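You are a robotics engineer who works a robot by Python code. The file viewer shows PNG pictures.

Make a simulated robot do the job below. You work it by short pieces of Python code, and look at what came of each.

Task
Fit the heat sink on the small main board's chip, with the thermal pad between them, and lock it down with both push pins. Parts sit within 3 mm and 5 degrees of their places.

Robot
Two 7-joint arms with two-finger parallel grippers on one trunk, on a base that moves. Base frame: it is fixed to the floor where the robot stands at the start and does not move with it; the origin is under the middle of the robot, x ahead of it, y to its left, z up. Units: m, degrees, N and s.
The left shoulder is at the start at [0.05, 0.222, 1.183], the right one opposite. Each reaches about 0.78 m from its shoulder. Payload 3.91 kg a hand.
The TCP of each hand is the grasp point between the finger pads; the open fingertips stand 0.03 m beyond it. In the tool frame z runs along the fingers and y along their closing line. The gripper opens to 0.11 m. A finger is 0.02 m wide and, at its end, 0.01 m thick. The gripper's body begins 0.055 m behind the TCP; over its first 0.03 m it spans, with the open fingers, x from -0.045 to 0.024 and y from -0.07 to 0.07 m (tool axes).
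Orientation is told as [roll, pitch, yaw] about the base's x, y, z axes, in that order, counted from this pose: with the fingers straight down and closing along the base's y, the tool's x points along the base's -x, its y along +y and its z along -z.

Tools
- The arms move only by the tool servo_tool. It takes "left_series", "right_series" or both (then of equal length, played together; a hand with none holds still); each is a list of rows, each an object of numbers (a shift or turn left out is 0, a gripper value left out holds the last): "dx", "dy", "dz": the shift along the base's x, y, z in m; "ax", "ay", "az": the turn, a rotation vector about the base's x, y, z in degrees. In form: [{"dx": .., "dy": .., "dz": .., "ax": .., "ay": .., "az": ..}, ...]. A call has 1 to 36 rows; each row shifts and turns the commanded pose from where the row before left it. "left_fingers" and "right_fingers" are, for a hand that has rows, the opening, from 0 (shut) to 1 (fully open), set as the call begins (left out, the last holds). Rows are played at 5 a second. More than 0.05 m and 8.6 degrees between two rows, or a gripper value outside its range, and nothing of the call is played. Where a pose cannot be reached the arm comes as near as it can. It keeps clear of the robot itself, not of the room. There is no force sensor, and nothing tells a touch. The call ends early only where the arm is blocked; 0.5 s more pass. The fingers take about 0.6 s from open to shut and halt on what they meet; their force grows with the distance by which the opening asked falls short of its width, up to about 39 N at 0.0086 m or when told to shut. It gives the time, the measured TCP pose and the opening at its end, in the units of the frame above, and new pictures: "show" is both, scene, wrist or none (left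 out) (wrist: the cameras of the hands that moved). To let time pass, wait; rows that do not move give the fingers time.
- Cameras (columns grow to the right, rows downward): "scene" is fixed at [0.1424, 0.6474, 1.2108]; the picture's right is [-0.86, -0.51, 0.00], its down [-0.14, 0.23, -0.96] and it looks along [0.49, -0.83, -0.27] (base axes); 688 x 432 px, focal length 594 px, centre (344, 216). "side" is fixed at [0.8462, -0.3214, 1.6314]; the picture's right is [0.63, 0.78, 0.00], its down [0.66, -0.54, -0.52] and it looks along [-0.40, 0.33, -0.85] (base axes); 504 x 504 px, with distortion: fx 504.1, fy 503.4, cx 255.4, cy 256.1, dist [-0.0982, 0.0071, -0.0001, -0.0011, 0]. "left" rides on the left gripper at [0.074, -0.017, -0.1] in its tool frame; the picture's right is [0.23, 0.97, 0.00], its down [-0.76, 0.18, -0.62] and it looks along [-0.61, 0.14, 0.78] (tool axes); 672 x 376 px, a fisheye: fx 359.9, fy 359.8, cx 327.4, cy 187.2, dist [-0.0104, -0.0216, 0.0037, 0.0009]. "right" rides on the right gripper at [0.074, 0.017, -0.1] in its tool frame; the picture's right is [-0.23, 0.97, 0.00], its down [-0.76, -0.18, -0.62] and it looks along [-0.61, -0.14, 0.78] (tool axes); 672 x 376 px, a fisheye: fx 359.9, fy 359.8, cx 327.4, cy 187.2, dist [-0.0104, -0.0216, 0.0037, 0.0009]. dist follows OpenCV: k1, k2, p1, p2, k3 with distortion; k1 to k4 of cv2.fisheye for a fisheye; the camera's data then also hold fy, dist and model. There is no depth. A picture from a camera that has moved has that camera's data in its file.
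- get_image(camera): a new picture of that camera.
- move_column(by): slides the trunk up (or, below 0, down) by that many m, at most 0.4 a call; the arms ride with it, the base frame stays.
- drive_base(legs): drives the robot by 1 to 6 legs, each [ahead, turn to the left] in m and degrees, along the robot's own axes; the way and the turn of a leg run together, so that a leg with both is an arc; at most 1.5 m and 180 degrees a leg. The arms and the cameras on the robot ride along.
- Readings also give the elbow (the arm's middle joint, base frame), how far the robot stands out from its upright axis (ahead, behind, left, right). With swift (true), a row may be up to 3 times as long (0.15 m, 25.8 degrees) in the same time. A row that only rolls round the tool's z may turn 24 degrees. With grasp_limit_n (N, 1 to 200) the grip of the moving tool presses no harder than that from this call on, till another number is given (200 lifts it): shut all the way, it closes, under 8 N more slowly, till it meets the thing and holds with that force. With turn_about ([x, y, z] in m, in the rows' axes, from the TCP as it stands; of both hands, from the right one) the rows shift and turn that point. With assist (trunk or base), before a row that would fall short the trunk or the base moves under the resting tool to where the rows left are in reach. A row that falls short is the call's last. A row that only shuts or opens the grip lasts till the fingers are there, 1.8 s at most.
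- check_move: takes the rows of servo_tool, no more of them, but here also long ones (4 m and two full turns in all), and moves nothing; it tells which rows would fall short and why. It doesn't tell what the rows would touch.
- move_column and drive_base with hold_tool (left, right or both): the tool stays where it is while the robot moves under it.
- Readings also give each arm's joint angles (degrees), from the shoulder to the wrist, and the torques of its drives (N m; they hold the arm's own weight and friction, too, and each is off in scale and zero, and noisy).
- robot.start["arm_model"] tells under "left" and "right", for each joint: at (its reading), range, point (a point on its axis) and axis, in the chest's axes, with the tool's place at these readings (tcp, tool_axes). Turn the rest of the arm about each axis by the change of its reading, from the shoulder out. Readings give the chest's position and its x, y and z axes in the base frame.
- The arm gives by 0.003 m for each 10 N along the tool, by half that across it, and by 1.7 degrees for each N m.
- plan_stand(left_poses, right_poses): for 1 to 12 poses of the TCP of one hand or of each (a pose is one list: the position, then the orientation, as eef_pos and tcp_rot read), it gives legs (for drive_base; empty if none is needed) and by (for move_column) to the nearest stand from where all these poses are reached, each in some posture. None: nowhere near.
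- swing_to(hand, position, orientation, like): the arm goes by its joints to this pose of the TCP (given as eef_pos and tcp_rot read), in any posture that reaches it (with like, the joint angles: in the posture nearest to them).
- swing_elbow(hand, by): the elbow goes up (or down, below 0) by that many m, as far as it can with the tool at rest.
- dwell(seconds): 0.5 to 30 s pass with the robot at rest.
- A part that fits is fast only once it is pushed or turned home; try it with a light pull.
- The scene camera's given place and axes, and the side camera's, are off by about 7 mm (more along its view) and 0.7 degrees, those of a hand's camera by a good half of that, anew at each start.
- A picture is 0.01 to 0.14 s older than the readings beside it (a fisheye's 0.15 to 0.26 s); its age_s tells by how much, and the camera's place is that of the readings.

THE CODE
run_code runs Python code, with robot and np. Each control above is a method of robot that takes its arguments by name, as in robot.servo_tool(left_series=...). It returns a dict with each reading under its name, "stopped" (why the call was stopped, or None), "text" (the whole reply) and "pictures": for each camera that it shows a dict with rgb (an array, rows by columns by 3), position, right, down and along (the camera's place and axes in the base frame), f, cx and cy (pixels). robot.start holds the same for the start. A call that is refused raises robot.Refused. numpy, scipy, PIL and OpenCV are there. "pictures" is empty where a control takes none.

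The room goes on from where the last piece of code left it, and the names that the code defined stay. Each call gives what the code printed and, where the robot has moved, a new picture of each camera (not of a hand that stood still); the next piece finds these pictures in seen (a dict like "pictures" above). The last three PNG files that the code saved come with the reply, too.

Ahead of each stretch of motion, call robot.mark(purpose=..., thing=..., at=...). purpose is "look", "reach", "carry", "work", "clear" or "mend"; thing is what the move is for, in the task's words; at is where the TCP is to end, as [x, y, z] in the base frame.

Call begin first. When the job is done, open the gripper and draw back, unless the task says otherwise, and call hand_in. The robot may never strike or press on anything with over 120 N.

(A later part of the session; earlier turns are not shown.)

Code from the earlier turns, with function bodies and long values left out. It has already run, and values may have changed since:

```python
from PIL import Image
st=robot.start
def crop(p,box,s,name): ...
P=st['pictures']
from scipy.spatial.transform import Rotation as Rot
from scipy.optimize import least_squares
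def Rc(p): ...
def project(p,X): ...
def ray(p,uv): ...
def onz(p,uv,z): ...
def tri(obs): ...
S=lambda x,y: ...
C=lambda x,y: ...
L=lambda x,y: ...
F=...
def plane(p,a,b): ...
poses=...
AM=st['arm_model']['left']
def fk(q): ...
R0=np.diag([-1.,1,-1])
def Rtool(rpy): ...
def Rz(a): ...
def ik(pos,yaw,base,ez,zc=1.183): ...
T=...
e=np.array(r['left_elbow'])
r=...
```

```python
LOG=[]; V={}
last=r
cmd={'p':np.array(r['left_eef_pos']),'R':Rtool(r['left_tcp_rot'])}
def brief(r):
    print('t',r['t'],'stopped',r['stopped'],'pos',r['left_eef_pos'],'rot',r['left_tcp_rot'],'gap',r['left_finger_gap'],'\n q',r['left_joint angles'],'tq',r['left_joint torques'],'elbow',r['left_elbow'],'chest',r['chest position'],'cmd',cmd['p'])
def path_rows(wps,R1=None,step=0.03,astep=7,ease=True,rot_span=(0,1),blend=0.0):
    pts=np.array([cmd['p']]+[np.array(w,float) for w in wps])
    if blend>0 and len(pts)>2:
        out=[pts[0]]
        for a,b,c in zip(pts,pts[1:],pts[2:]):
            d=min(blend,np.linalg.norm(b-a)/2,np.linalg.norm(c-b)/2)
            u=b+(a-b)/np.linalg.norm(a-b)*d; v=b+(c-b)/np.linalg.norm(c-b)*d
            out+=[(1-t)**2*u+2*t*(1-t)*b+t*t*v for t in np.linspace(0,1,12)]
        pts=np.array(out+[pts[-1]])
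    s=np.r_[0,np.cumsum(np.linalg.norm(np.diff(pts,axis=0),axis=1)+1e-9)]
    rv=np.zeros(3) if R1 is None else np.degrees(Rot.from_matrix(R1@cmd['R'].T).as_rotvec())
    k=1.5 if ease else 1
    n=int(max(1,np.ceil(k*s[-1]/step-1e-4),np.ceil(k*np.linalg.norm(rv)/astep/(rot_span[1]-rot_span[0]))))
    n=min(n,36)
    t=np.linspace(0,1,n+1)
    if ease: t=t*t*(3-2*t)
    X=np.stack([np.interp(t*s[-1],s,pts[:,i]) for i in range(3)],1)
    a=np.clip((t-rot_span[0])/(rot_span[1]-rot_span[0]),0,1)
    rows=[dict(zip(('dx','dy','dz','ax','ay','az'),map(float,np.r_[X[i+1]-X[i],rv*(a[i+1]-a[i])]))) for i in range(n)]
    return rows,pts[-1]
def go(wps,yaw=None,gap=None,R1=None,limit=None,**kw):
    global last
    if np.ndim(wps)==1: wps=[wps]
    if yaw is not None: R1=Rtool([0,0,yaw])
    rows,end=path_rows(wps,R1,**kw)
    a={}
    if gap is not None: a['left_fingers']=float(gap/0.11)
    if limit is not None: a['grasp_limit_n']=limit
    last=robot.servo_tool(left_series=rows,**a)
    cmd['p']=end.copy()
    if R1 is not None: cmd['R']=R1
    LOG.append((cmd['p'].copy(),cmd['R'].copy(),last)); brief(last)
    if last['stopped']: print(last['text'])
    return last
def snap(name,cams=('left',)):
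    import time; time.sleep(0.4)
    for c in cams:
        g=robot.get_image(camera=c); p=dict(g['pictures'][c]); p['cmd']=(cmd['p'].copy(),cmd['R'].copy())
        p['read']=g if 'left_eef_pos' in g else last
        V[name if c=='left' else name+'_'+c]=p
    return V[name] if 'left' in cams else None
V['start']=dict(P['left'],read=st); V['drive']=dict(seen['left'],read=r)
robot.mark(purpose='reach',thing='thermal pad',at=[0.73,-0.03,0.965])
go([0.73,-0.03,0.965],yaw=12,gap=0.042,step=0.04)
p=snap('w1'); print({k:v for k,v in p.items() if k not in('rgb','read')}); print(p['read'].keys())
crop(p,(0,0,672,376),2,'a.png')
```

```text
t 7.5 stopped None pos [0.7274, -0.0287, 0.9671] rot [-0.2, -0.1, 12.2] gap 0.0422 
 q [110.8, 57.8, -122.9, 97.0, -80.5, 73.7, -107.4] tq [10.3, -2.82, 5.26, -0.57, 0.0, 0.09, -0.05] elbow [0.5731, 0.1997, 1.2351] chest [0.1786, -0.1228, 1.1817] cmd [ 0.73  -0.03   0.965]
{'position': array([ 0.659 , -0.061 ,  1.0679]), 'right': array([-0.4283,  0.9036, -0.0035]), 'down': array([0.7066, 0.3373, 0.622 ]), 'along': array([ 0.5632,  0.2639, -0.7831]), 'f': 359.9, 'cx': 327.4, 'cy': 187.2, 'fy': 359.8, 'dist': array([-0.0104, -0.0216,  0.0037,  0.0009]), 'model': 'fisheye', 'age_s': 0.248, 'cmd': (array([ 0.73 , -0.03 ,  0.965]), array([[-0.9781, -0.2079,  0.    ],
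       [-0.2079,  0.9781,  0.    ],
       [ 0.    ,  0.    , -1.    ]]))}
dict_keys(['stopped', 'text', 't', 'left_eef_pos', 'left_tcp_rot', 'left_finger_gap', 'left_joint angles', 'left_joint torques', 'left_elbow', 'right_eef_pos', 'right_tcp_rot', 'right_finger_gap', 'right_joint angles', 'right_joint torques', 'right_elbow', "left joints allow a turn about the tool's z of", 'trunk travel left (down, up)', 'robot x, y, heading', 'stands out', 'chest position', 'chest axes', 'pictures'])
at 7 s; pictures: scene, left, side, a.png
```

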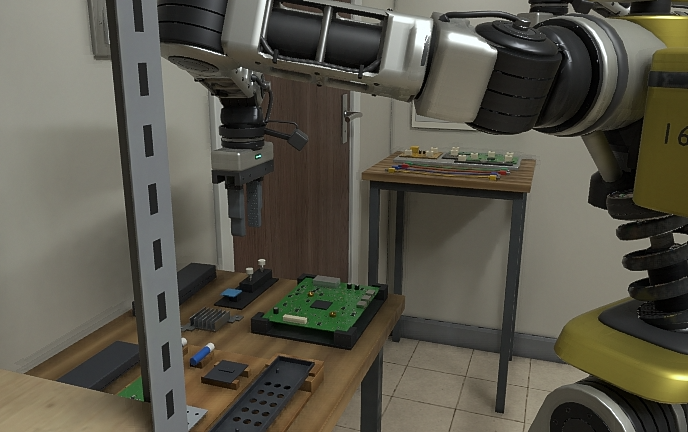

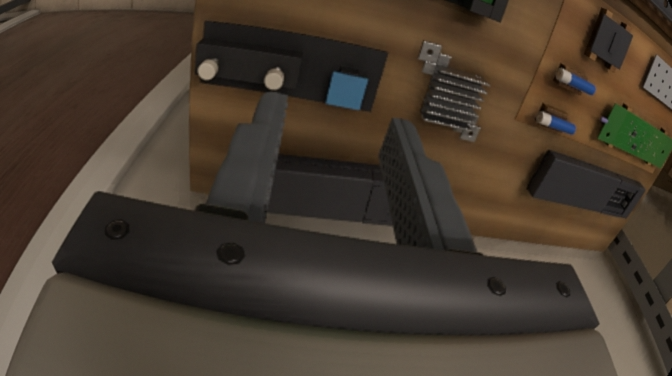

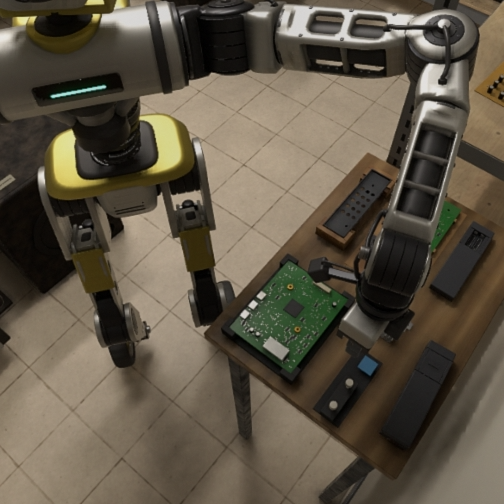

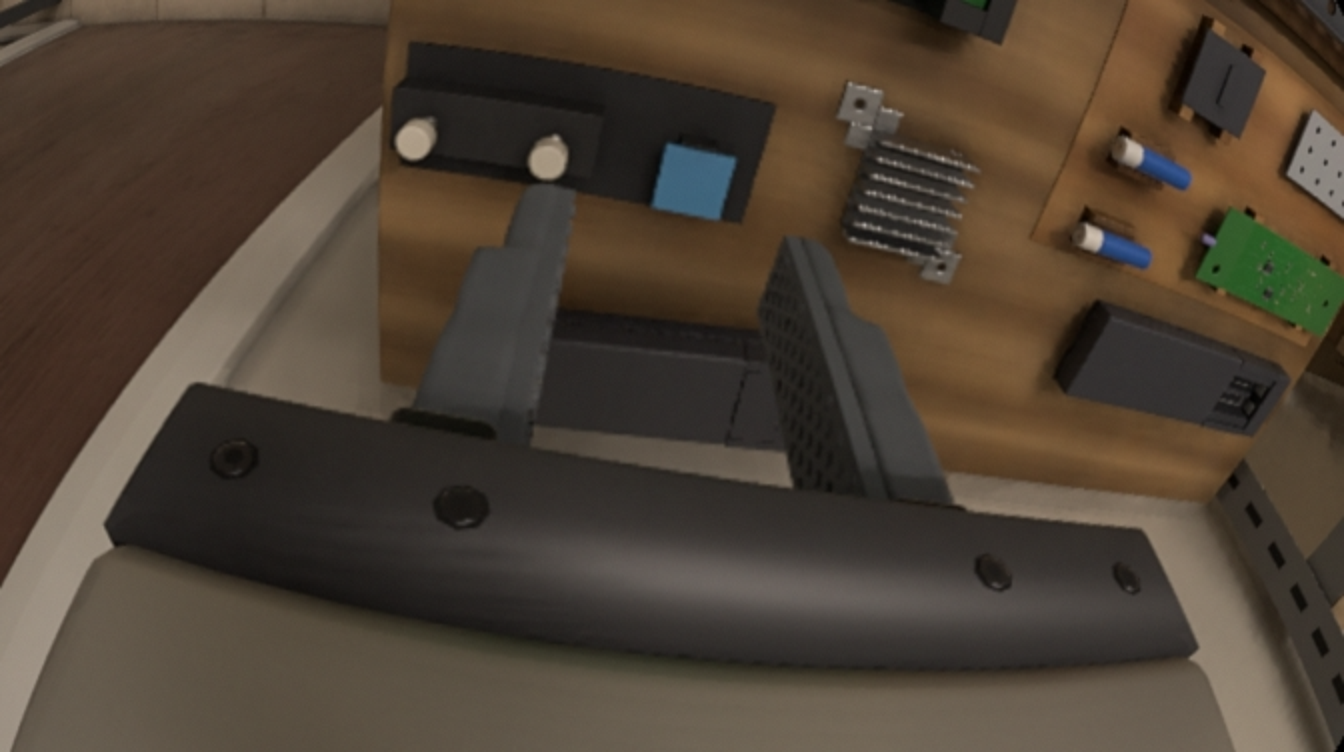

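```python
print(p['read']['text'][:700])
from PIL import ImageDraw
def zoom(p,box,s,name,marks=(),gain=1.0,gamma=1.0,grid=10):
    a=p['rgb'] if isinstance(p,dict) else p
    a=(np.clip((a/255.)*gain,0,1)**gamma*255).astype(np.uint8)
    im=Image.fromarray(a).crop(box); im=im.resize((int(im.width*s),int(im.height*s)),Image.BICUBIC)
    d=ImageDraw.Draw(im)
    f=lambda u,v:((u+.5-box[0])*s,(v+.5-box[1])*s)
    for m in marks:
        m=np.atleast_2d(m)
        if len(m)==1:
            x,y=f(*m[0]); d.line([x-5,y,x+5,y],fill='red'); d.line([x,y-5,x,y+5],fill='red')
        else: d.line([f(*q) for q in m],fill='red')
    if name: im.save(name)
    return im
def Z(box,s): return lambda x,y:(box[0]+x/s-.5,box[1]+y/s-.5)
zoom(V['w1'],(185,15,395,135),6,'a.png',gamma=0.7)
zoom(V['w1'],(405,30,505,150),9,'b.png',gamma=0.8)
zoom(V['drive'],(380,0,580,80),7,'c.png',gamma=0.8)
```

```text
t: 7.5
left_eef_pos: [0.7274, -0.0287, 0.9671]
left_tcp_rot: [-0.2, -0.1, 12.2]
left_finger_gap: 0.0422
left_joint angles: [110.8, 57.8, -122.9, 97.0, -80.5, 73.7, -107.4]
left_joint torques: [10.3, -2.82, 5.26, -0.57, 0.0, 0.09, -0.05]
left_elbow: [0.5731, 0.1997, 1.2351]
right_eef_pos: [0.4016, -0.4578, 1.1691]
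right_tcp_rot: [0.1, 0.0, -25.6]
right_finger_gap: 0.1101
right_joint angles: [101.5, 51.4, -66.8, 115.7, -67.8, 115.0, -109.2]
right_joint torques: [9.28, -0.64, 4.33, -2.21, 0.09, 0.01, -0.09]
right_elbow: [0.2069, -0.6273, 1.2274]
left joints allow a turn about the tool's z of: [60.0, -280.0]
trunk travel left (down, up): [-0.424, 0.058]
robot x, y, heading: [0.1775, -0.1225, -25
at 7 s; pictures: a.png, b.png, c.png
```

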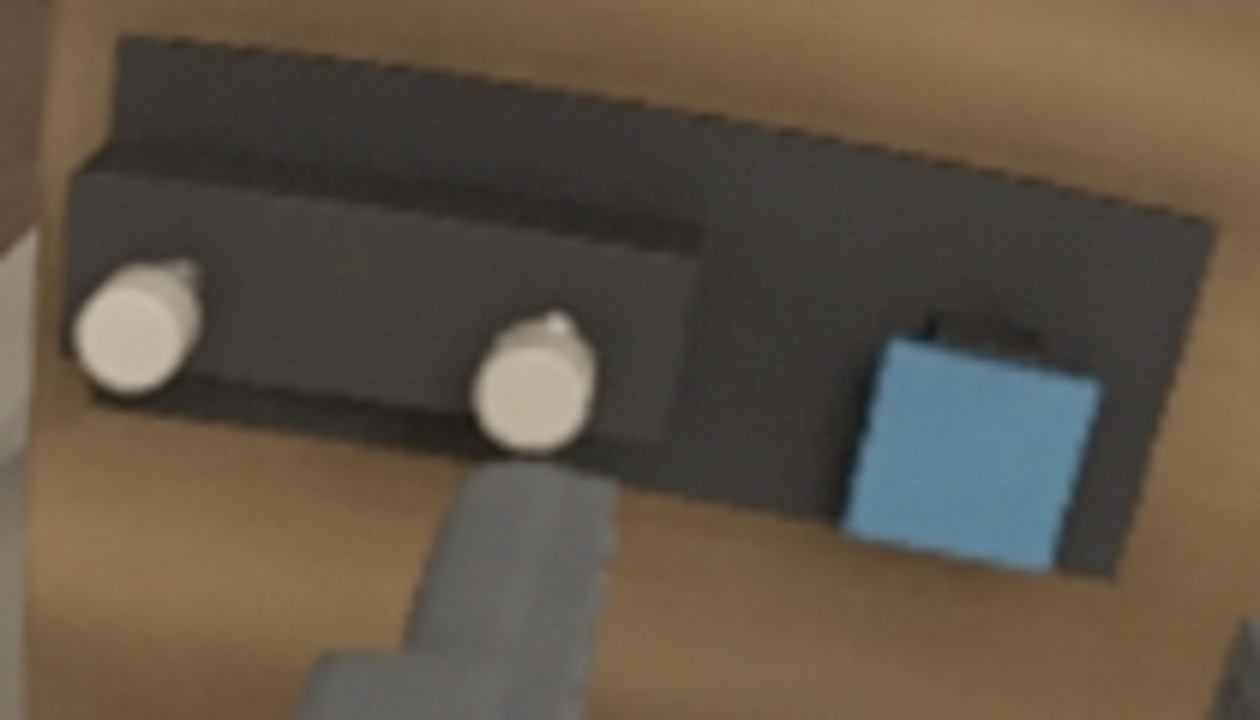

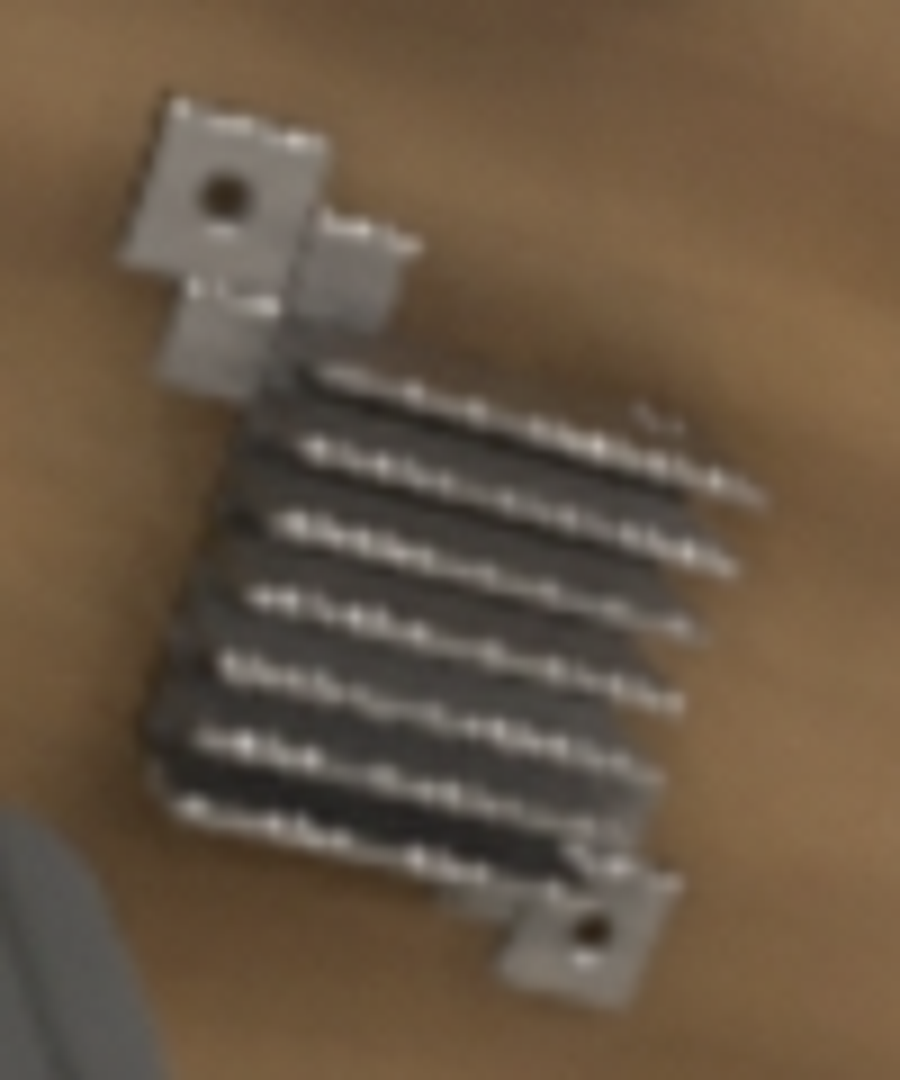

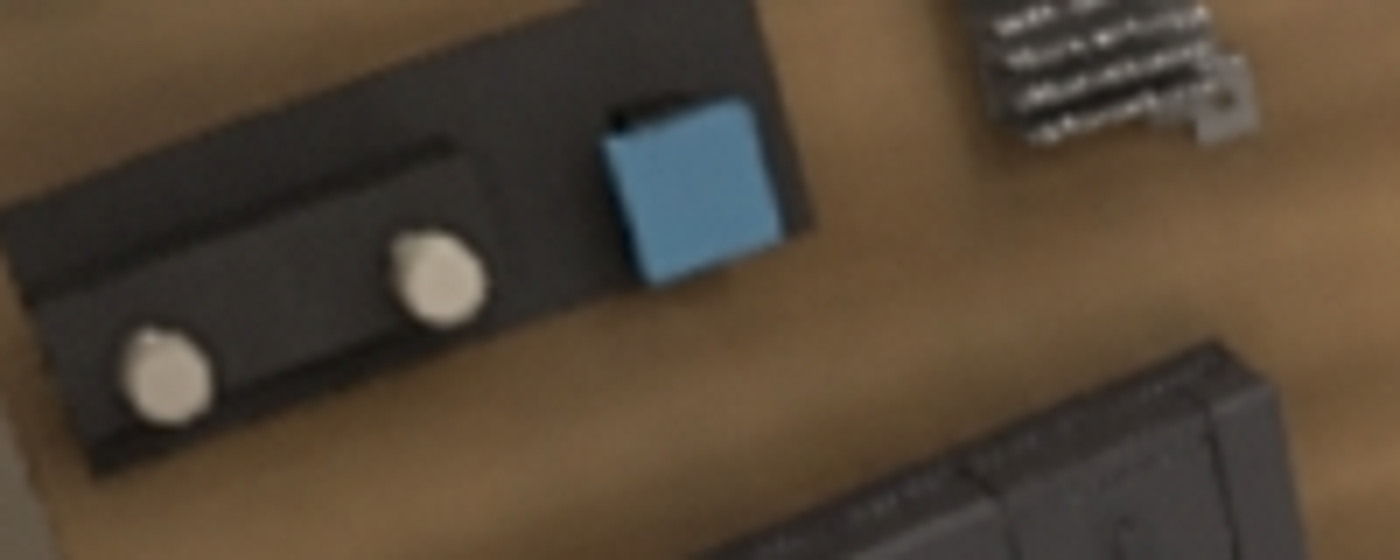

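```python
z1=Z((185,15),6); z2=Z((405,30),9); z3=Z((380,0),7)
OBS={}
def add(n,v,uv,w=1.0): OBS.setdefault(n,{})[v]=(np.array(uv,float),w)
V['side']=P['side'];V['scene']=P['scene'];V['right0']=P['right']
for k,v in F.items():
    for p_,uv in v:
        add(k,'side' if p_ is P['side'] else 'scene' if p_ is P['scene'] else 'start',uv,0.7)
add('pin1','w1',z1(533,397));add('pin2','w1',z1(129,338));add('pin1','drive',z3(445,284));add('pin2','drive',z3(171,384))
zs=Z((175,250),10)
add('pin1','scene',zs(745,186));add('pin2','scene',zs(867,98))
del OBS['pad']
for n,a,b,c,d in [('pad_a',(890,340),(605,140),(670,400),(589,508)),('pad_b',(1102,383),(745,100),(587,459),(622,461)),('pad_c',(1053,572),(784,241),(459,440),(672,496)),('pad_d',(841,532),(650,289),(541,384),(640,543))]:
    add(n,'w1',z1(*a));add(n,'drive',z3(*b));add(n,'scene',zs(*c),0.6);add(n,'side',S(*d)[1],0.7)
add('hs1','w1',z2(226,197));add('hs2','w1',z2(592,932));add('hs2','drive',z3(1226,98))
zb=Z((350,295),14); add('hs1','side',zb(182,498));add('hs2','side',zb(813,412));add('hs1','scene',zs(621,668));add('hs2','scene',zs(72,777),0.5)
add('pl1','w1',z1(1216,222));add('pl1','scene',zs(667,587));add('pl1','side',S(596,429)[1])
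add('pl2','w1',z1(1116,580));add('pl2','scene',zs(391,540));add('pl2','side',S(689,493)[1]);add('pl2','drive',z3(817,228))
add('pl3','w1',z1(119,35));add('pl3','scene',zs(1040,284));add('pl3','side',S(415,674)[1])
for k in OBS:
    o=[(V[v],uv) for v,(uv,w) in OBS[k].items()]
    print(k,list(OBS[k]),*tri(o))
# nominal camera in tool
def toolpose(p):
    r=p['read']; return np.array(r['left_eef_pos']),Rtool(r['left_tcp_rot'])
for k in ('start','drive','w1'):
    t,R=toolpose(V[k]); print(R.T@(V[k]['position']-t),(Rc(V[k])@R).ravel())
def fingerpts(g):
    return [np.array([[.01,s*g/2,0.0],[.01,s*g/2,.03],[-.01,s*g/2,.03],[-.01,s*g/2,0.0]]) for s in(-1,1)]+[np.array([[.01,s*g/2,.03],[.01,s*(g/2+.01),.03],[.01,s*(g/2+.01),0]]) for s in(-1,1)]
t,R=toolpose(V['w1'])
zoom(V['w1'],(235,80,445,200),6,'a.png',[project(V['w1'],t+f@R.T) for f in fingerpts(0.0422)],gamma=0.7)
zoom(seen['scene'],(205,170,285,250),12,'b.png',[project(seen['scene'],t+f@R.T) for f in fingerpts(0.0422)],gamma=0.7)
V['w1_scene']=seen['scene'];V['w1_side']=seen['side']
t,R=toolpose(V['start'])
zoom(P['scene'],(200,80,340,200),8,'c.png',[project(P['scene'],t+f@R.T) for f in fingerpts(0.1098)],gamma=0.7)
```

```text
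holeA ['side', 'scene', 'start'] [ 0.5577 -0.0122  0.847 ] [array([-1.5, -0.7]), array([-1.7,  0.6]), array([-0.4,  0.7])]
holeB ['side', 'scene', 'start'] [ 0.6263 -0.0564  0.847 ] [array([-1.9, -0.7]), array([-1.9,  0.6]), array([-0.3,  0.7])]
chip ['side', 'scene', 'start'] [ 0.5918 -0.034   0.8446] [array([-1.9, -0.8]), array([-1.9,  0.6]), array([-0.3,  0.8])]
pin1 ['side', 'scene', 'w1', 'drive'] [ 0.7493 -0.0596  0.8622] [array([-2.9, -0.7]), array([-1.8,  0.9]), array([-5.7,  2.9]), array([ 2.6, -1. ])]
pin2 ['side', 'scene', 'w1', 'drive'] [ 0.7591 -0.1027  0.8619] [array([-2.7, -1. ]), array([-2.1,  1.1]), array([-6.4,  2. ]), array([ 2.5, -1. ])]
hs1 ['side', 'scene', 'w1'] [0.6947 0.0347 0.8279] [array([-2.7, -0.4]), array([-0.7,  0.4]), array([0.5, 5. ])]
hs2 ['side', 'start', 'w1', 'drive', 'scene'] [0.7372 0.1034 0.8259] [array([-3.2,  0.3]), array([-1.1,  0.5]), array([-1.4,  5.6]), array([ 2.4, -0.6]), array([-0.6,  2.1])]
chipc1 ['side', 'scene', 'start'] [ 0.5771 -0.0234  0.8448] [array([-2.2, -0.9]), array([-2.2,  0.9]), array([-0.4,  1.1])]
chipc2 ['side', 'scene', 'start'] [ 0.6023 -0.0189  0.8442] [array([-2.1, -0.7]), array([-2.3,  0.5]), array([-0.2,  0.5])]
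chipc3 ['side', 'scene', 'start'] [ 0.6068 -0.0442  0.845 ] [array([-1.8, -0.6]), array([-2.1,  0.3]), array([-0.2,  0.2])]
chipc4 ['side', 'scene', 'start'] [ 0.5817 -0.0489  0.8457] [array([-2. , -0.7]), array([-1.9,  0.5]), array([0. , 0.7])]
bc1 ['side', 'scene', 'start'] [0.5148 0.0231 0.8453] [array([-2. , -0.9]), array([-1.8,  0.8]), array([-0.1,  1.5])]
bc3 ['side', 'scene', 'start'] [ 0.6755 -0.1152  0.8429] [array([-2.7, -0.7]), array([-2.7,  0.2]), array([-0.1,  0. ])]
bc4 ['side', 'scene', 'start'] [ 0.5502 -0.1417  0.8424] [array([-1.5, -0.6]), array([-1.5,  0.4]), array([0. , 0.3])]
bc2 ['side', 'scene'] [0.6395 0.0486 0.8471] [array([-2.7, -0.5]), array([-3.4, -0.1])]
pad_a ['w1', 'drive', 'scene', 'side'] [ 0.7361 -0.0244  0.8399] [array([-4.2,  3.5]), array([ 2.8, -0.5]), array([-1.4,  0.8]), array([-3.3, -0.5])]
pad_b ['w1', 'drive', 'scene', 'side'] [0.7309 0.0001 0.84  ] [array([-3.4,  4.8]), array([ 2.7, -0.8]), array([-0.9,  0.8]), array([-3.2, -0.1])]
pad_c ['w1', 'drive', 'scene', 'side'] [0.7545 0.0053 0.8401] [array([-4.5,  3.9]), array([ 2.5, -1.3]), array([-1.8,  0.7]), array([-3.3, -0.3])]
pad_d ['w1', 'drive', 'scene', 'side'] [ 0.7602 -0.0192  0.8399] [array([-4.2,  3.5]), array([ 2.2, -1.6]), array([-2.2,  0.5]), array([-3.4, -0.2])]
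pl1 ['w1', 'scene', 'side'] [0.7103 0.0079 0.8266] [array([-0.5,  5.3]), array([-1.6,  0.5]), array([-3.4, -0.9])]
pl2 ['w1', 'scene', 'side', 'drive'] [0.7572 0.0174 0.8269] [array([-3.6,  3.9]), array([-1.1,  0.8]), array([-3. , -0.1]), array([ 2.5, -0.9])]
pl3 ['w1', 'scene', 'side'] [ 0.7382 -0.1202  0.8267] [array([-2.8,  1.3]), array([-2.8,  0.7]), array([-3. , -1.7])]
[ 0.0747 -0.0164 -0.101 ] [ 0.2277  0.9737  0.0008 -0.7618  0.1786 -0.6227 -0.6064  0.1412  0.7825]
[ 0.0737 -0.0185 -0.1007] [ 0.226   0.9741  0.0005 -0.7608  0.1769 -0.6244 -0.6084  0.1408  0.781 ]
[ 0.0735 -0.0175 -0.1009] [ 0.2277  0.9737 -0.0003 -0.763   0.1782 -0.6213 -0.6049  0.1417  0.7837]
at 7 s; pictures: a.png, b.png, c.png
```

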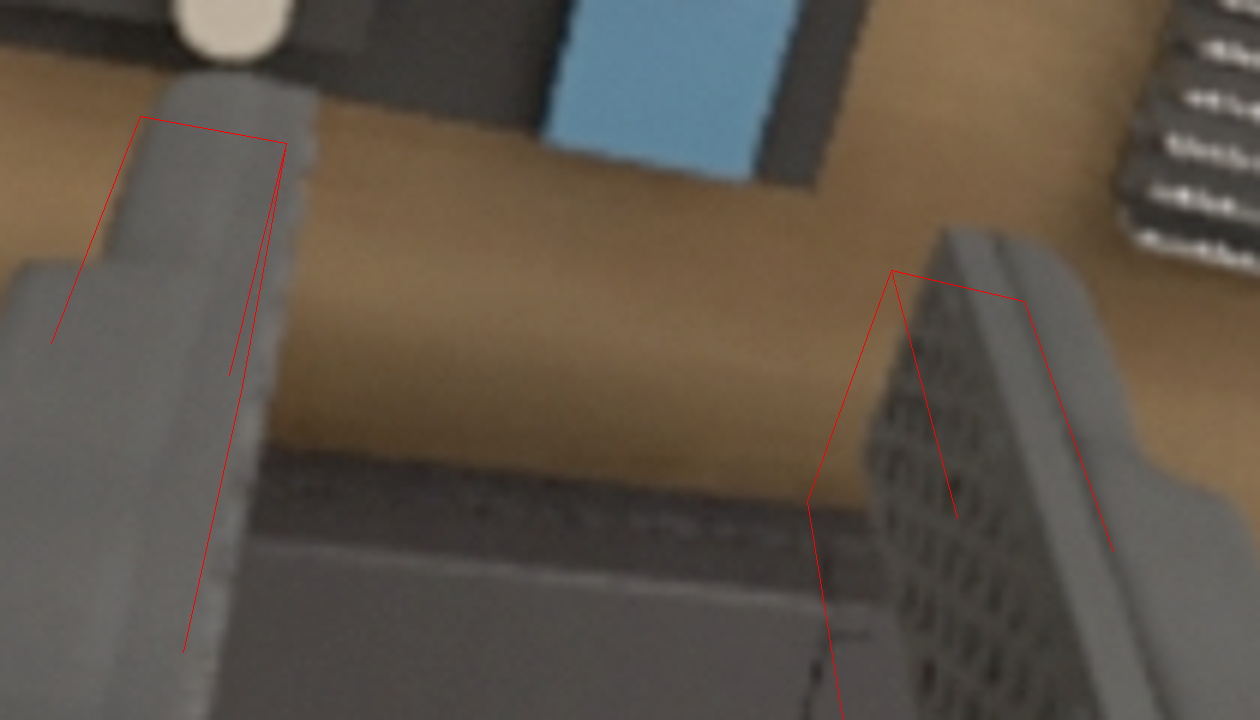

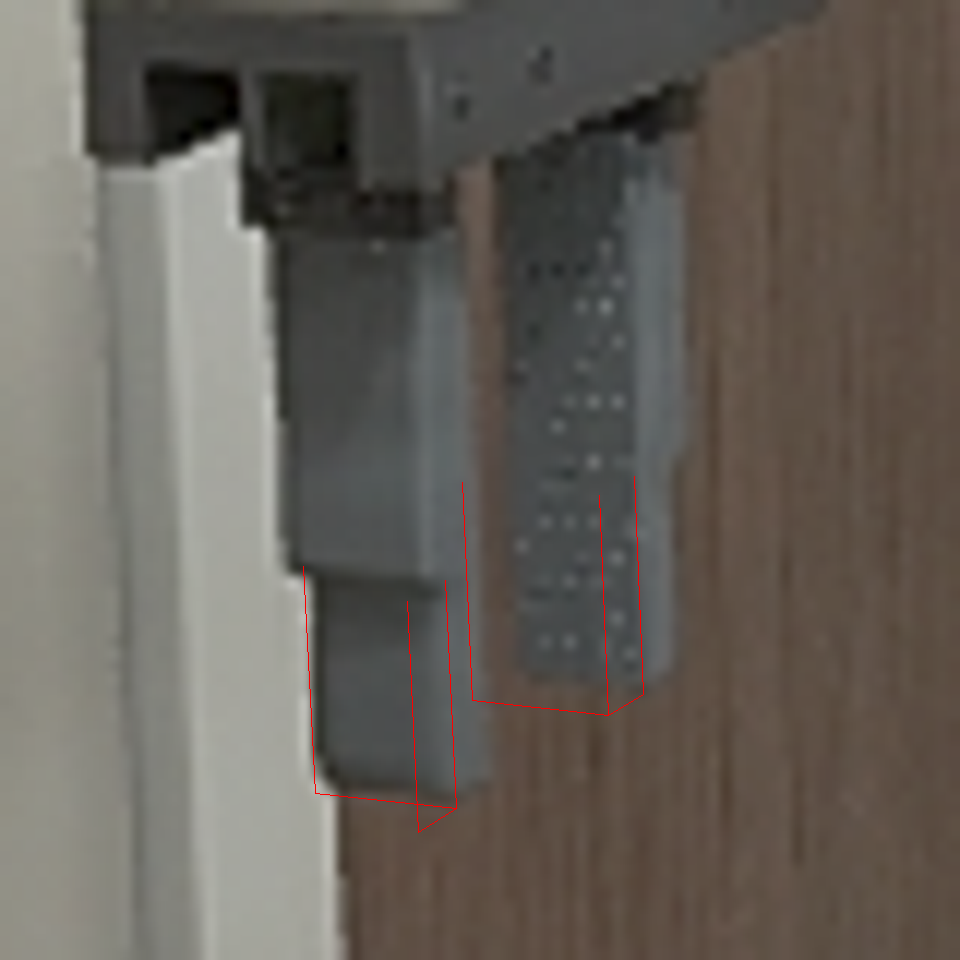

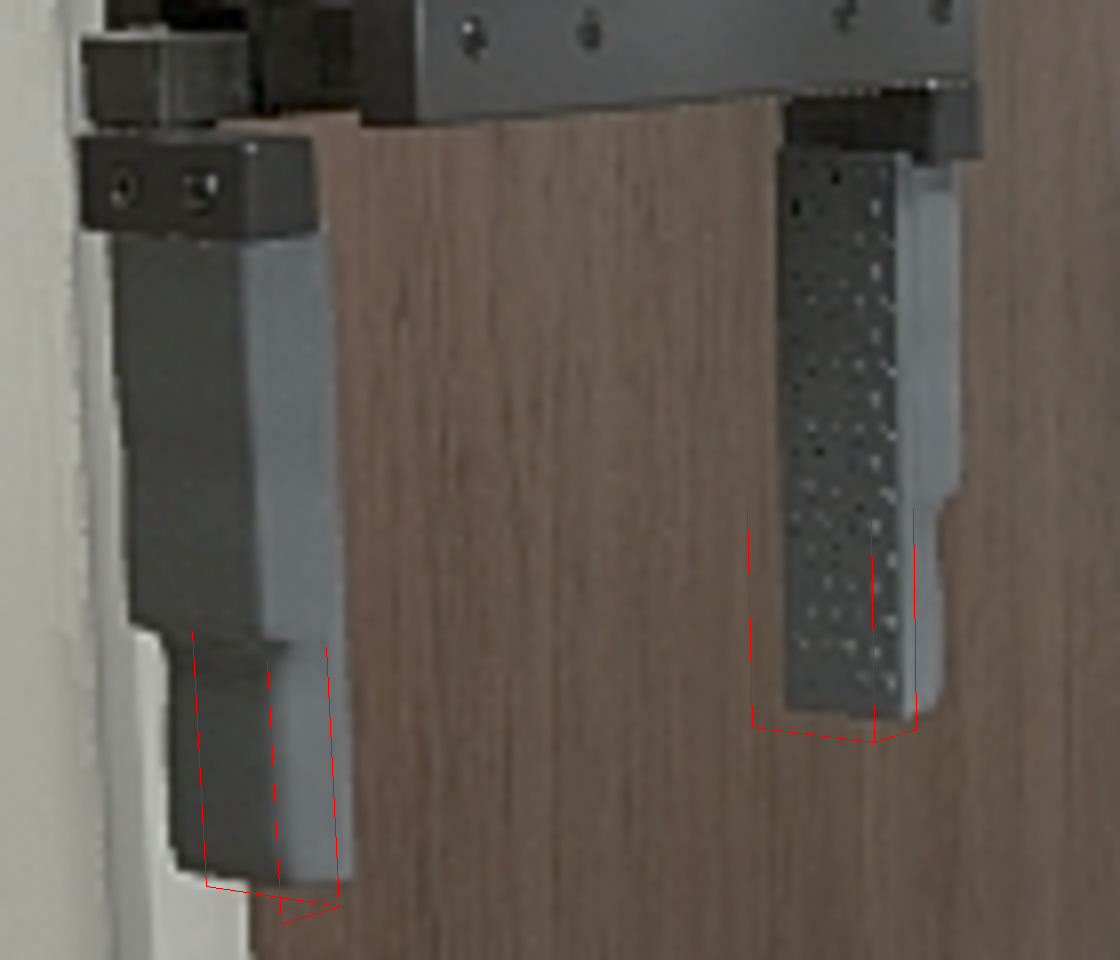

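```python
def multi(ims,name,cols=None):
    cols=cols or len(ims); w=max(i.width for i in ims);h=max(i.height for i in ims)
    o=Image.new('RGB',(w*cols,h*int(np.ceil(len(ims)/cols))))
    for k,i in enumerate(ims): o.paste(i,(w*(k%cols),h*(k//cols)))
    o.save(name)
multi([zoom(V['drive'],(165,70,225,140),10,None,gamma=0.7),zoom(V['drive'],(435,125,495,195),10,None,gamma=0.7)],'a.png')
multi([zoom(V['w1'],(245,85,305,155),10,None,gamma=0.6),zoom(V['w1'],(365,110,425,180),10,None,gamma=0.6)],'b.png')
multi([zoom(V['side'],(330,90,375,145),12,None,gamma=0.7),zoom(V['w1_side'],(330,300,400,370),10,None,gamma=0.7)],'c.png')
```

```text
at 7 s; pictures: a.png, b.png, c.png
```

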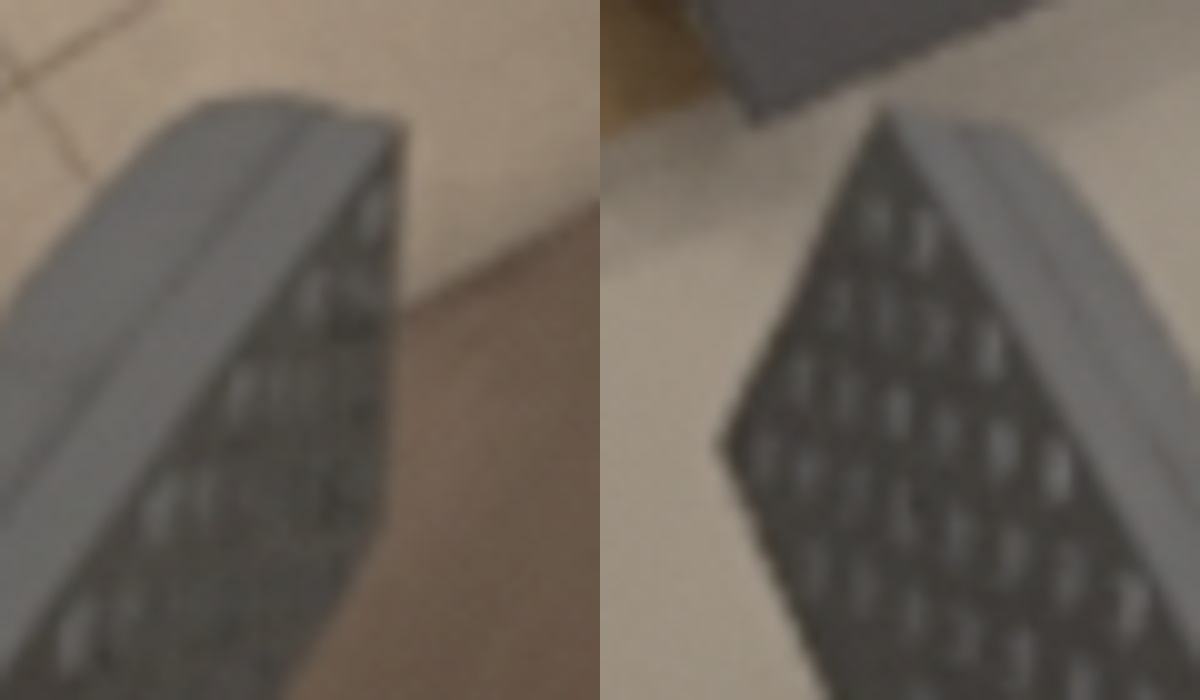

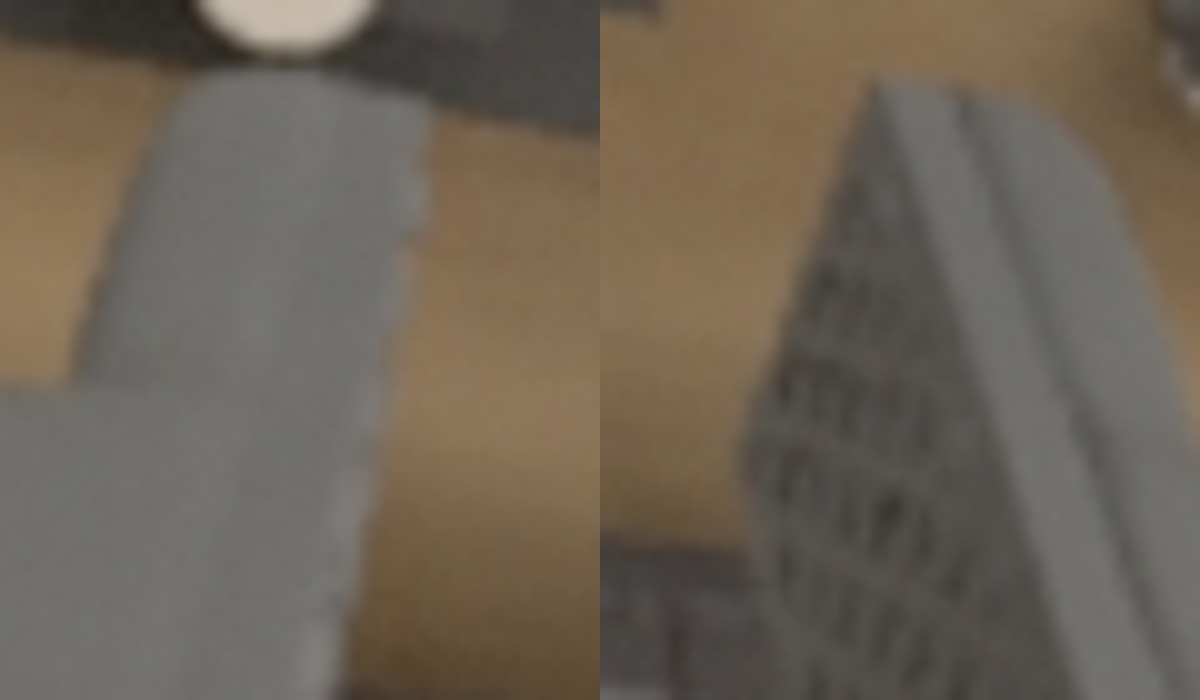

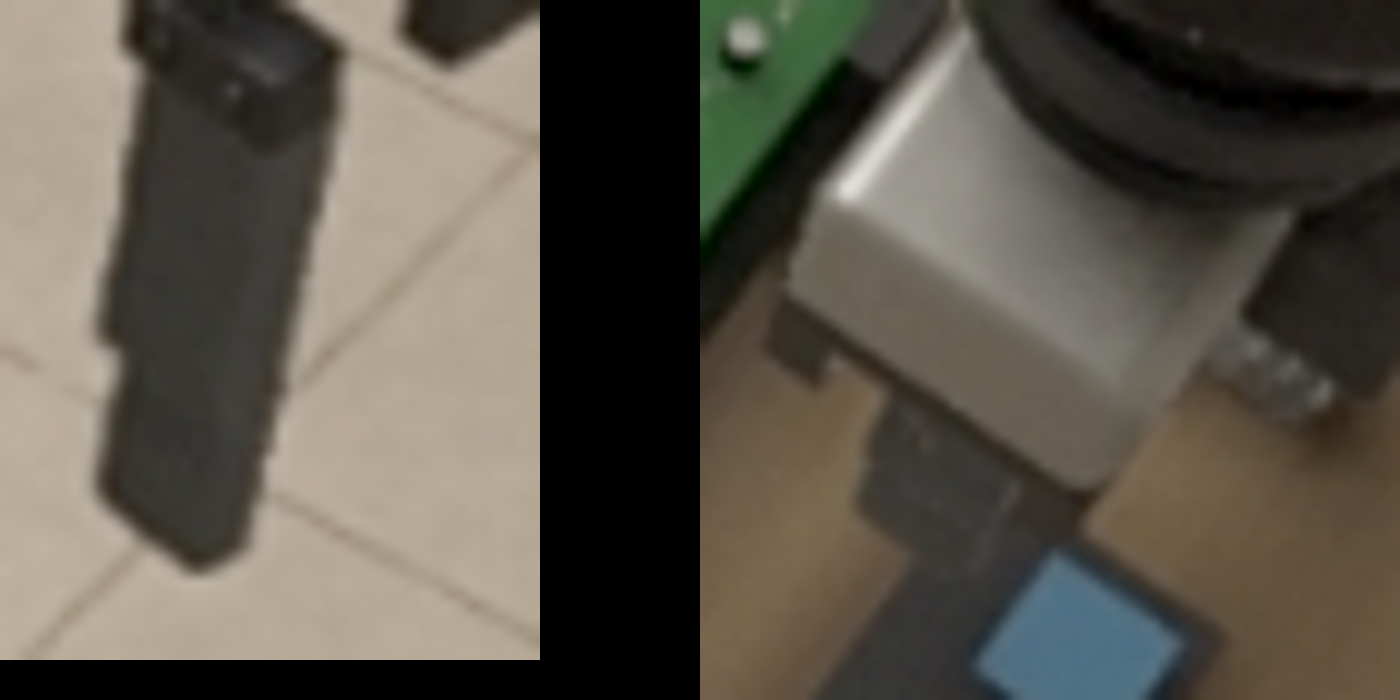

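```python
CT=np.array([0.074,-0.0173,-0.1007])
Cn=np.array([[0.2272,0.9738,0.0],[-0.7618,0.1778,-0.6228],[-0.6065,0.1415,0.7824]])
Cn=Rot.from_matrix(Cn).as_matrix()
def tool_avg(p):
    t,R=toolpose(p)
    R2=Rot.from_matrix(Rc(p).T@Cn).as_matrix()
    Rm=Rot.from_matrix([R,R2]).mean().as_matrix()
    t2=p['position']-R2@CT
    return (t+t2)/2,Rm
# finger observations: (camera view, tool view, sx, sy, uv)
FO=[('drive','drive',1,-1,Z((165,70),10)(406,126)),('drive','drive',-1,-1,Z((165,70),10)(385,527)),
('drive','drive',1,1,Z((435,125),10)(283,102)),('drive','drive',-1,1,Z((435,125),10)(116,446)),
('w1','w1',1,-1,Z((245,85),10)(432,98)),('w1','w1',1,1,Z((365,110),10)(275,79)),('w1','w1',-1,1,Z((365,110),10)(137,455)),
('scene','start',1,-1,Z((200,80),8)(905,720)),('scene','start',-1,-1,Z((200,80),8)(786,707)),('scene','start',1,1,Z((200,80),8)(354,876)),
('w1_scene','w1',1,-1,Z((205,170),12)(645,690)),('w1_scene','w1',-1,-1,Z((205,170),12)(520,677)),('w1_scene','w1',1,1,Z((205,170),12)(490,778)),
('side','start',-1,-1,Z((330,90),12)(246,545))]
def kind(v): return 'scene' if v.endswith('scene') else 'side' if v.endswith('side') else 'left'
def rv(x): return Rot.from_rotvec(x).as_matrix()
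def mk(p,pos,R): 
    q=dict(p);q['position']=pos;q['right'],q['down'],q['along']=R;return q
EXTRA=[]   # functions of points -> residuals
CAL={}
def BA(verbose=True,skip=()):
    names=[k for k in OBS if k not in skip]
    hv=sorted({v for k in names for v in OBS[k] if kind(v)=='left'}|{f[1] for f in FO})
    T0={v:tool_avg(V[v]) for v in hv}
    X0=np.array([CAL.get('X',{}).get(k) if k in CAL.get('X',{}) else tri([(V[v],uv) for v,(uv,w) in OBS[k].items()])[0] for k in names])
    def unpack(x):
        c=x[:18].reshape(3,6);fp=x[18:21];d=x[21:21+6*len(hv)].reshape(-1,6);X=X0+x[21+6*len(hv):].reshape(-1,3)
        T={v:(T0[v][0]+d[i,:3],rv(d[i,3:])@T0[v][1]) for i,v in enumerate(hv)}
        cams={}
        ct=CT+c[0,:3];cr=rv(c[0,3:])@Cn
        for v in hv: cams[v]=mk(V[v],T[v][0]+T[v][1]@ct,cr@T[v][1].T)
        for i,k in ((1,'scene'),(2,'side')): cams[k]=mk(P[k],P[k]['position']+c[i,:3],rv(c[i,3:])@Rc(P[k]))
        return c,fp,d,X,T,cams,ct,cr
    byv={}
    for i,k in enumerate(names):
        for v,(uv,w) in OBS[k].items(): byv.setdefault(v,[]).append((i,uv,w))
    byv={v:(np.array([a[0] for a in l]),np.array([a[1] for a in l]),np.array([a[2] for a in l])) for v,l in byv.items()}
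    def f(x,rep=False):
        c,fp,d,X,T,cams,ct,cr=unpack(x); g=lambda v:cams[v] if kind(v)=='left' else cams[kind(v)]
        r=[c[0,:3]/.003,c[0,3:]/.007,c[1:,:3].ravel()/.006,c[1:,3:].ravel()/.012,fp/[.0007,.0005,.0007],d[:,:3].ravel()/.0003,d[:,3:].ravel()/.0012]
        for v,(i,uv,w) in byv.items():
            e=project(g(v),X[i])-uv; r.append((e*w[:,None]).ravel()/0.35)
            if rep: print(v,'rms %.2f'%np.sqrt((e**2).mean()),'worst',names[i[np.argmax(np.abs(e).max(1))]],np.abs(e).max().round(2))
        for cv,tv,sx,sy,uv in FO:
            gp=V[tv]['read']['left_finger_gap']
            q=np.array([sx*(.01+fp[0]),sy*(gp/2+fp[1]),.03+fp[2]]); e=project(g(cv),T[tv][0]+T[tv][1]@q)[0]-uv
            r.append(e/0.5)
            if rep and np.abs(e).max()>0.7: print('finger',cv,sx,sy,e.round(2))
        XD=dict(zip(names,X))
        for fn in EXTRA: r.append(np.atleast_1d(fn(XD)))
        return np.concatenate(r)
    s=least_squares(f,np.zeros(21+6*len(hv)+3*len(names)),x_scale=1e-3,loss='soft_l1',f_scale=2)
    c,fp,d,X,T,cams,ct,cr=unpack(s.x)
    cov=np.linalg.inv(s.jac.T@s.jac); sd=np.sqrt(np.diag(cov))
    CAL.update(ct=ct,cr=cr,cams=cams,T=T,X=dict(zip(names,X)),fp=fp,sd=dict(zip(names,sd[21+6*len(hv):].reshape(-1,3))))
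    if verbose:
        f(s.x,True); print('cam mm',c[:,:3]*1e3,'deg',np.degrees(c[:,3:]),'sd',sd[:3]*1e3,np.degrees(sd[3:6]),'fp',fp*1e3)
        for i,v in enumerate(hv): print(v,'dT',(d[i,:3]*1e3).round(2),np.degrees(d[i,3:]).round(2),'T',T[v][0])
def show(ns=None):
    for k in ns or CAL['X']: print(k,CAL['X'][k],(CAL['sd'][k]*1e3).round(1))
def flat(ns,s=.0002): return lambda X:(lambda z:(z-z.mean())/s)(np.array([X[n][2] for n in ns]))
EXTRA[:]=[flat(['pad_a','pad_b','pad_c','pad_d']),flat(['chipc1','chipc2','chipc3','chipc4','chip']),flat(['bc1','bc2','bc3','bc4'],.0005),flat(['holeA','holeB']),flat(['hs1','hs2']),flat(['pin1','pin2']),flat(['pl1','pl2','pl3'],.0004)]
BA();show()
```

```text
side rms 0.34 worst bc2 1.1
scene rms 0.42 worst hs2 0.99
start rms 0.18 worst chipc3 0.43
w1 rms 0.29 worst pin2 0.62
drive rms 0.58 worst pin2 1.34
finger drive 1 -1 [ 0.93 -0.67]
finger drive 1 1 [-0.79  0.18]
finger w1_scene 1 -1 [ 0.6  -0.76]
finger w1_scene -1 -1 [ 0.18 -0.98]
cam mm [[-5.2933 -3.1512 -2.5707]
 [-3.9527  1.3691 -2.5048]
 [ 2.3503  6.0352 -1.9974]] deg [[-0.5587 -0.3215 -0.3408]
 [-0.0896  0.4647  0.8351]
 [ 0.2382  0.6687 -0.1587]] sd [0.4802 0.4323 0.8613] [0.1487 0.142  0.0811] fp [-0.3373  1.1378  0.0876]
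drive dT [-0.29  0.78 -0.11] [0.04 0.09 0.16] T [ 0.7118 -0.1729  1.1129]
start dT [-0.06  0.01  0.06] [ 0.01 -0.01  0.04] T [0.5038 0.1858 1.1142]
w1 dT [ 0.39 -0.94  0.06] [ 0.   -0.05 -0.26] T [ 0.7279 -0.0297  0.9672]
holeA [ 0.5592 -0.015   0.8435] [0.7 0.9 1.1]
holeB [ 0.6279 -0.0587  0.8435] [0.8 0.9 1.1]
chip [ 0.5933 -0.0366  0.8414] [0.7 0.9 1.1]
pin1 [ 0.7519 -0.0596  0.8582] [0.6 0.7 1.1]
pin2 [ 0.7617 -0.1029  0.8582] [0.6 0.8 1.1]
hs1 [0.6966 0.0338 0.8223] [0.7 0.8 1. ]
hs2 [0.7385 0.1035 0.8223] [0.7 0.9 1. ]
chipc1 [ 0.5784 -0.0261  0.8415] [0.7 0.9 1.1]
chipc2 [ 0.6037 -0.0212  0.8414] [0.7 0.9 1.1]
chipc3 [ 0.6086 -0.0468  0.8415] [0.8 0.9 1.1]
chipc4 [ 0.5835 -0.052   0.8415] [0.7 0.9 1.1]
bc1 [0.5159 0.0197 0.8411] [0.7 0.8 1.1]
bc3 [ 0.6771 -0.1168  0.8404] [0.8 1.1 1.2]
bc4 [ 0.5517 -0.1442  0.8406] [0.8 1.1 1.2]
bc2 [0.6397 0.0467 0.841 ] [1.  1.1 1.1]
pad_a [ 0.738  -0.0243  0.8355] [0.6 0.7 1.1]
pad_b [0.7325 0.0003 0.8355] [0.6 0.8 1.1]
pad_c [0.7567 0.0061 0.8355] [0.7 0.8 1.1]
pad_d [ 0.7627 -0.019   0.8355] [0.7 0.8 1.1]
pl1 [0.712  0.0066 0.8216] [0.7 0.8 1.1]
pl2 [0.7593 0.0181 0.8221] [0.7 0.8 1.1]
pl3 [ 0.7413 -0.1222  0.8222] [0.7 0.9 1.1]
at 7 s; pictures: none, as the robot has not moved
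```

```python
def cur(name): 
    t,R=tool_avg(V[name]); return t,R
def camof(v):
    if v in CAL['cams']: return CAL['cams'][v]
    if kind(v)!='left': return mk(V[v],CAL['cams'][kind(v)]['position'],Rc(CAL['cams'][kind(v)]))
    t,R=tool_avg(V[v]); return mk(V[v],t+R@CAL['ct'],CAL['cr']@R.T)
robot.mark(purpose='reach',thing='thermal pad',at=[0.7475,-0.0092,0.882])
go([[0.7485,-0.0097,0.925],[0.7485,-0.0097,0.881]],yaw=12.8,blend=0.03,step=0.03)
snap('w2',('left','scene','side'))
print(cur('w2')[0])
X=CAL['X']
zoom(V['w2'],(240,60,440,190),6,'a.png',[project(camof('w2'),[X['pad_'+k] for k in 'abcda'])],gamma=0.7)
zoom(V['w2'],(60,40,260,170),6,'b.png',[project(camof('w2'),X[k]) for k in ('pin1','pin2')],gamma=0.7)
zoom(V['w2'],(420,40,580,200),6,'c.png',[project(camof('w2'),X[k]) for k in ('hs1','hs2')],gamma=0.7)
```

```text
t 8.9 stopped None pos [0.7493, -0.0108, 0.882] rot [-0.1, 0.1, 12.6] gap 0.0422 
 q [99.3, 56.0, -123.7, 88.4, -83.3, 64.2, -112.5] tq [10.56, -2.67, 3.49, -1.0, -0.01, 0.0, -0.08] elbow [0.5858, 0.1907, 1.194] chest [0.1768, -0.123, 1.1764] cmd [ 0.7485 -0.0097  0.881 ]
[ 0.7496 -0.0105  0.8813]
at 9 s; pictures: scene, left, side, a.png, b.png, c.png
```

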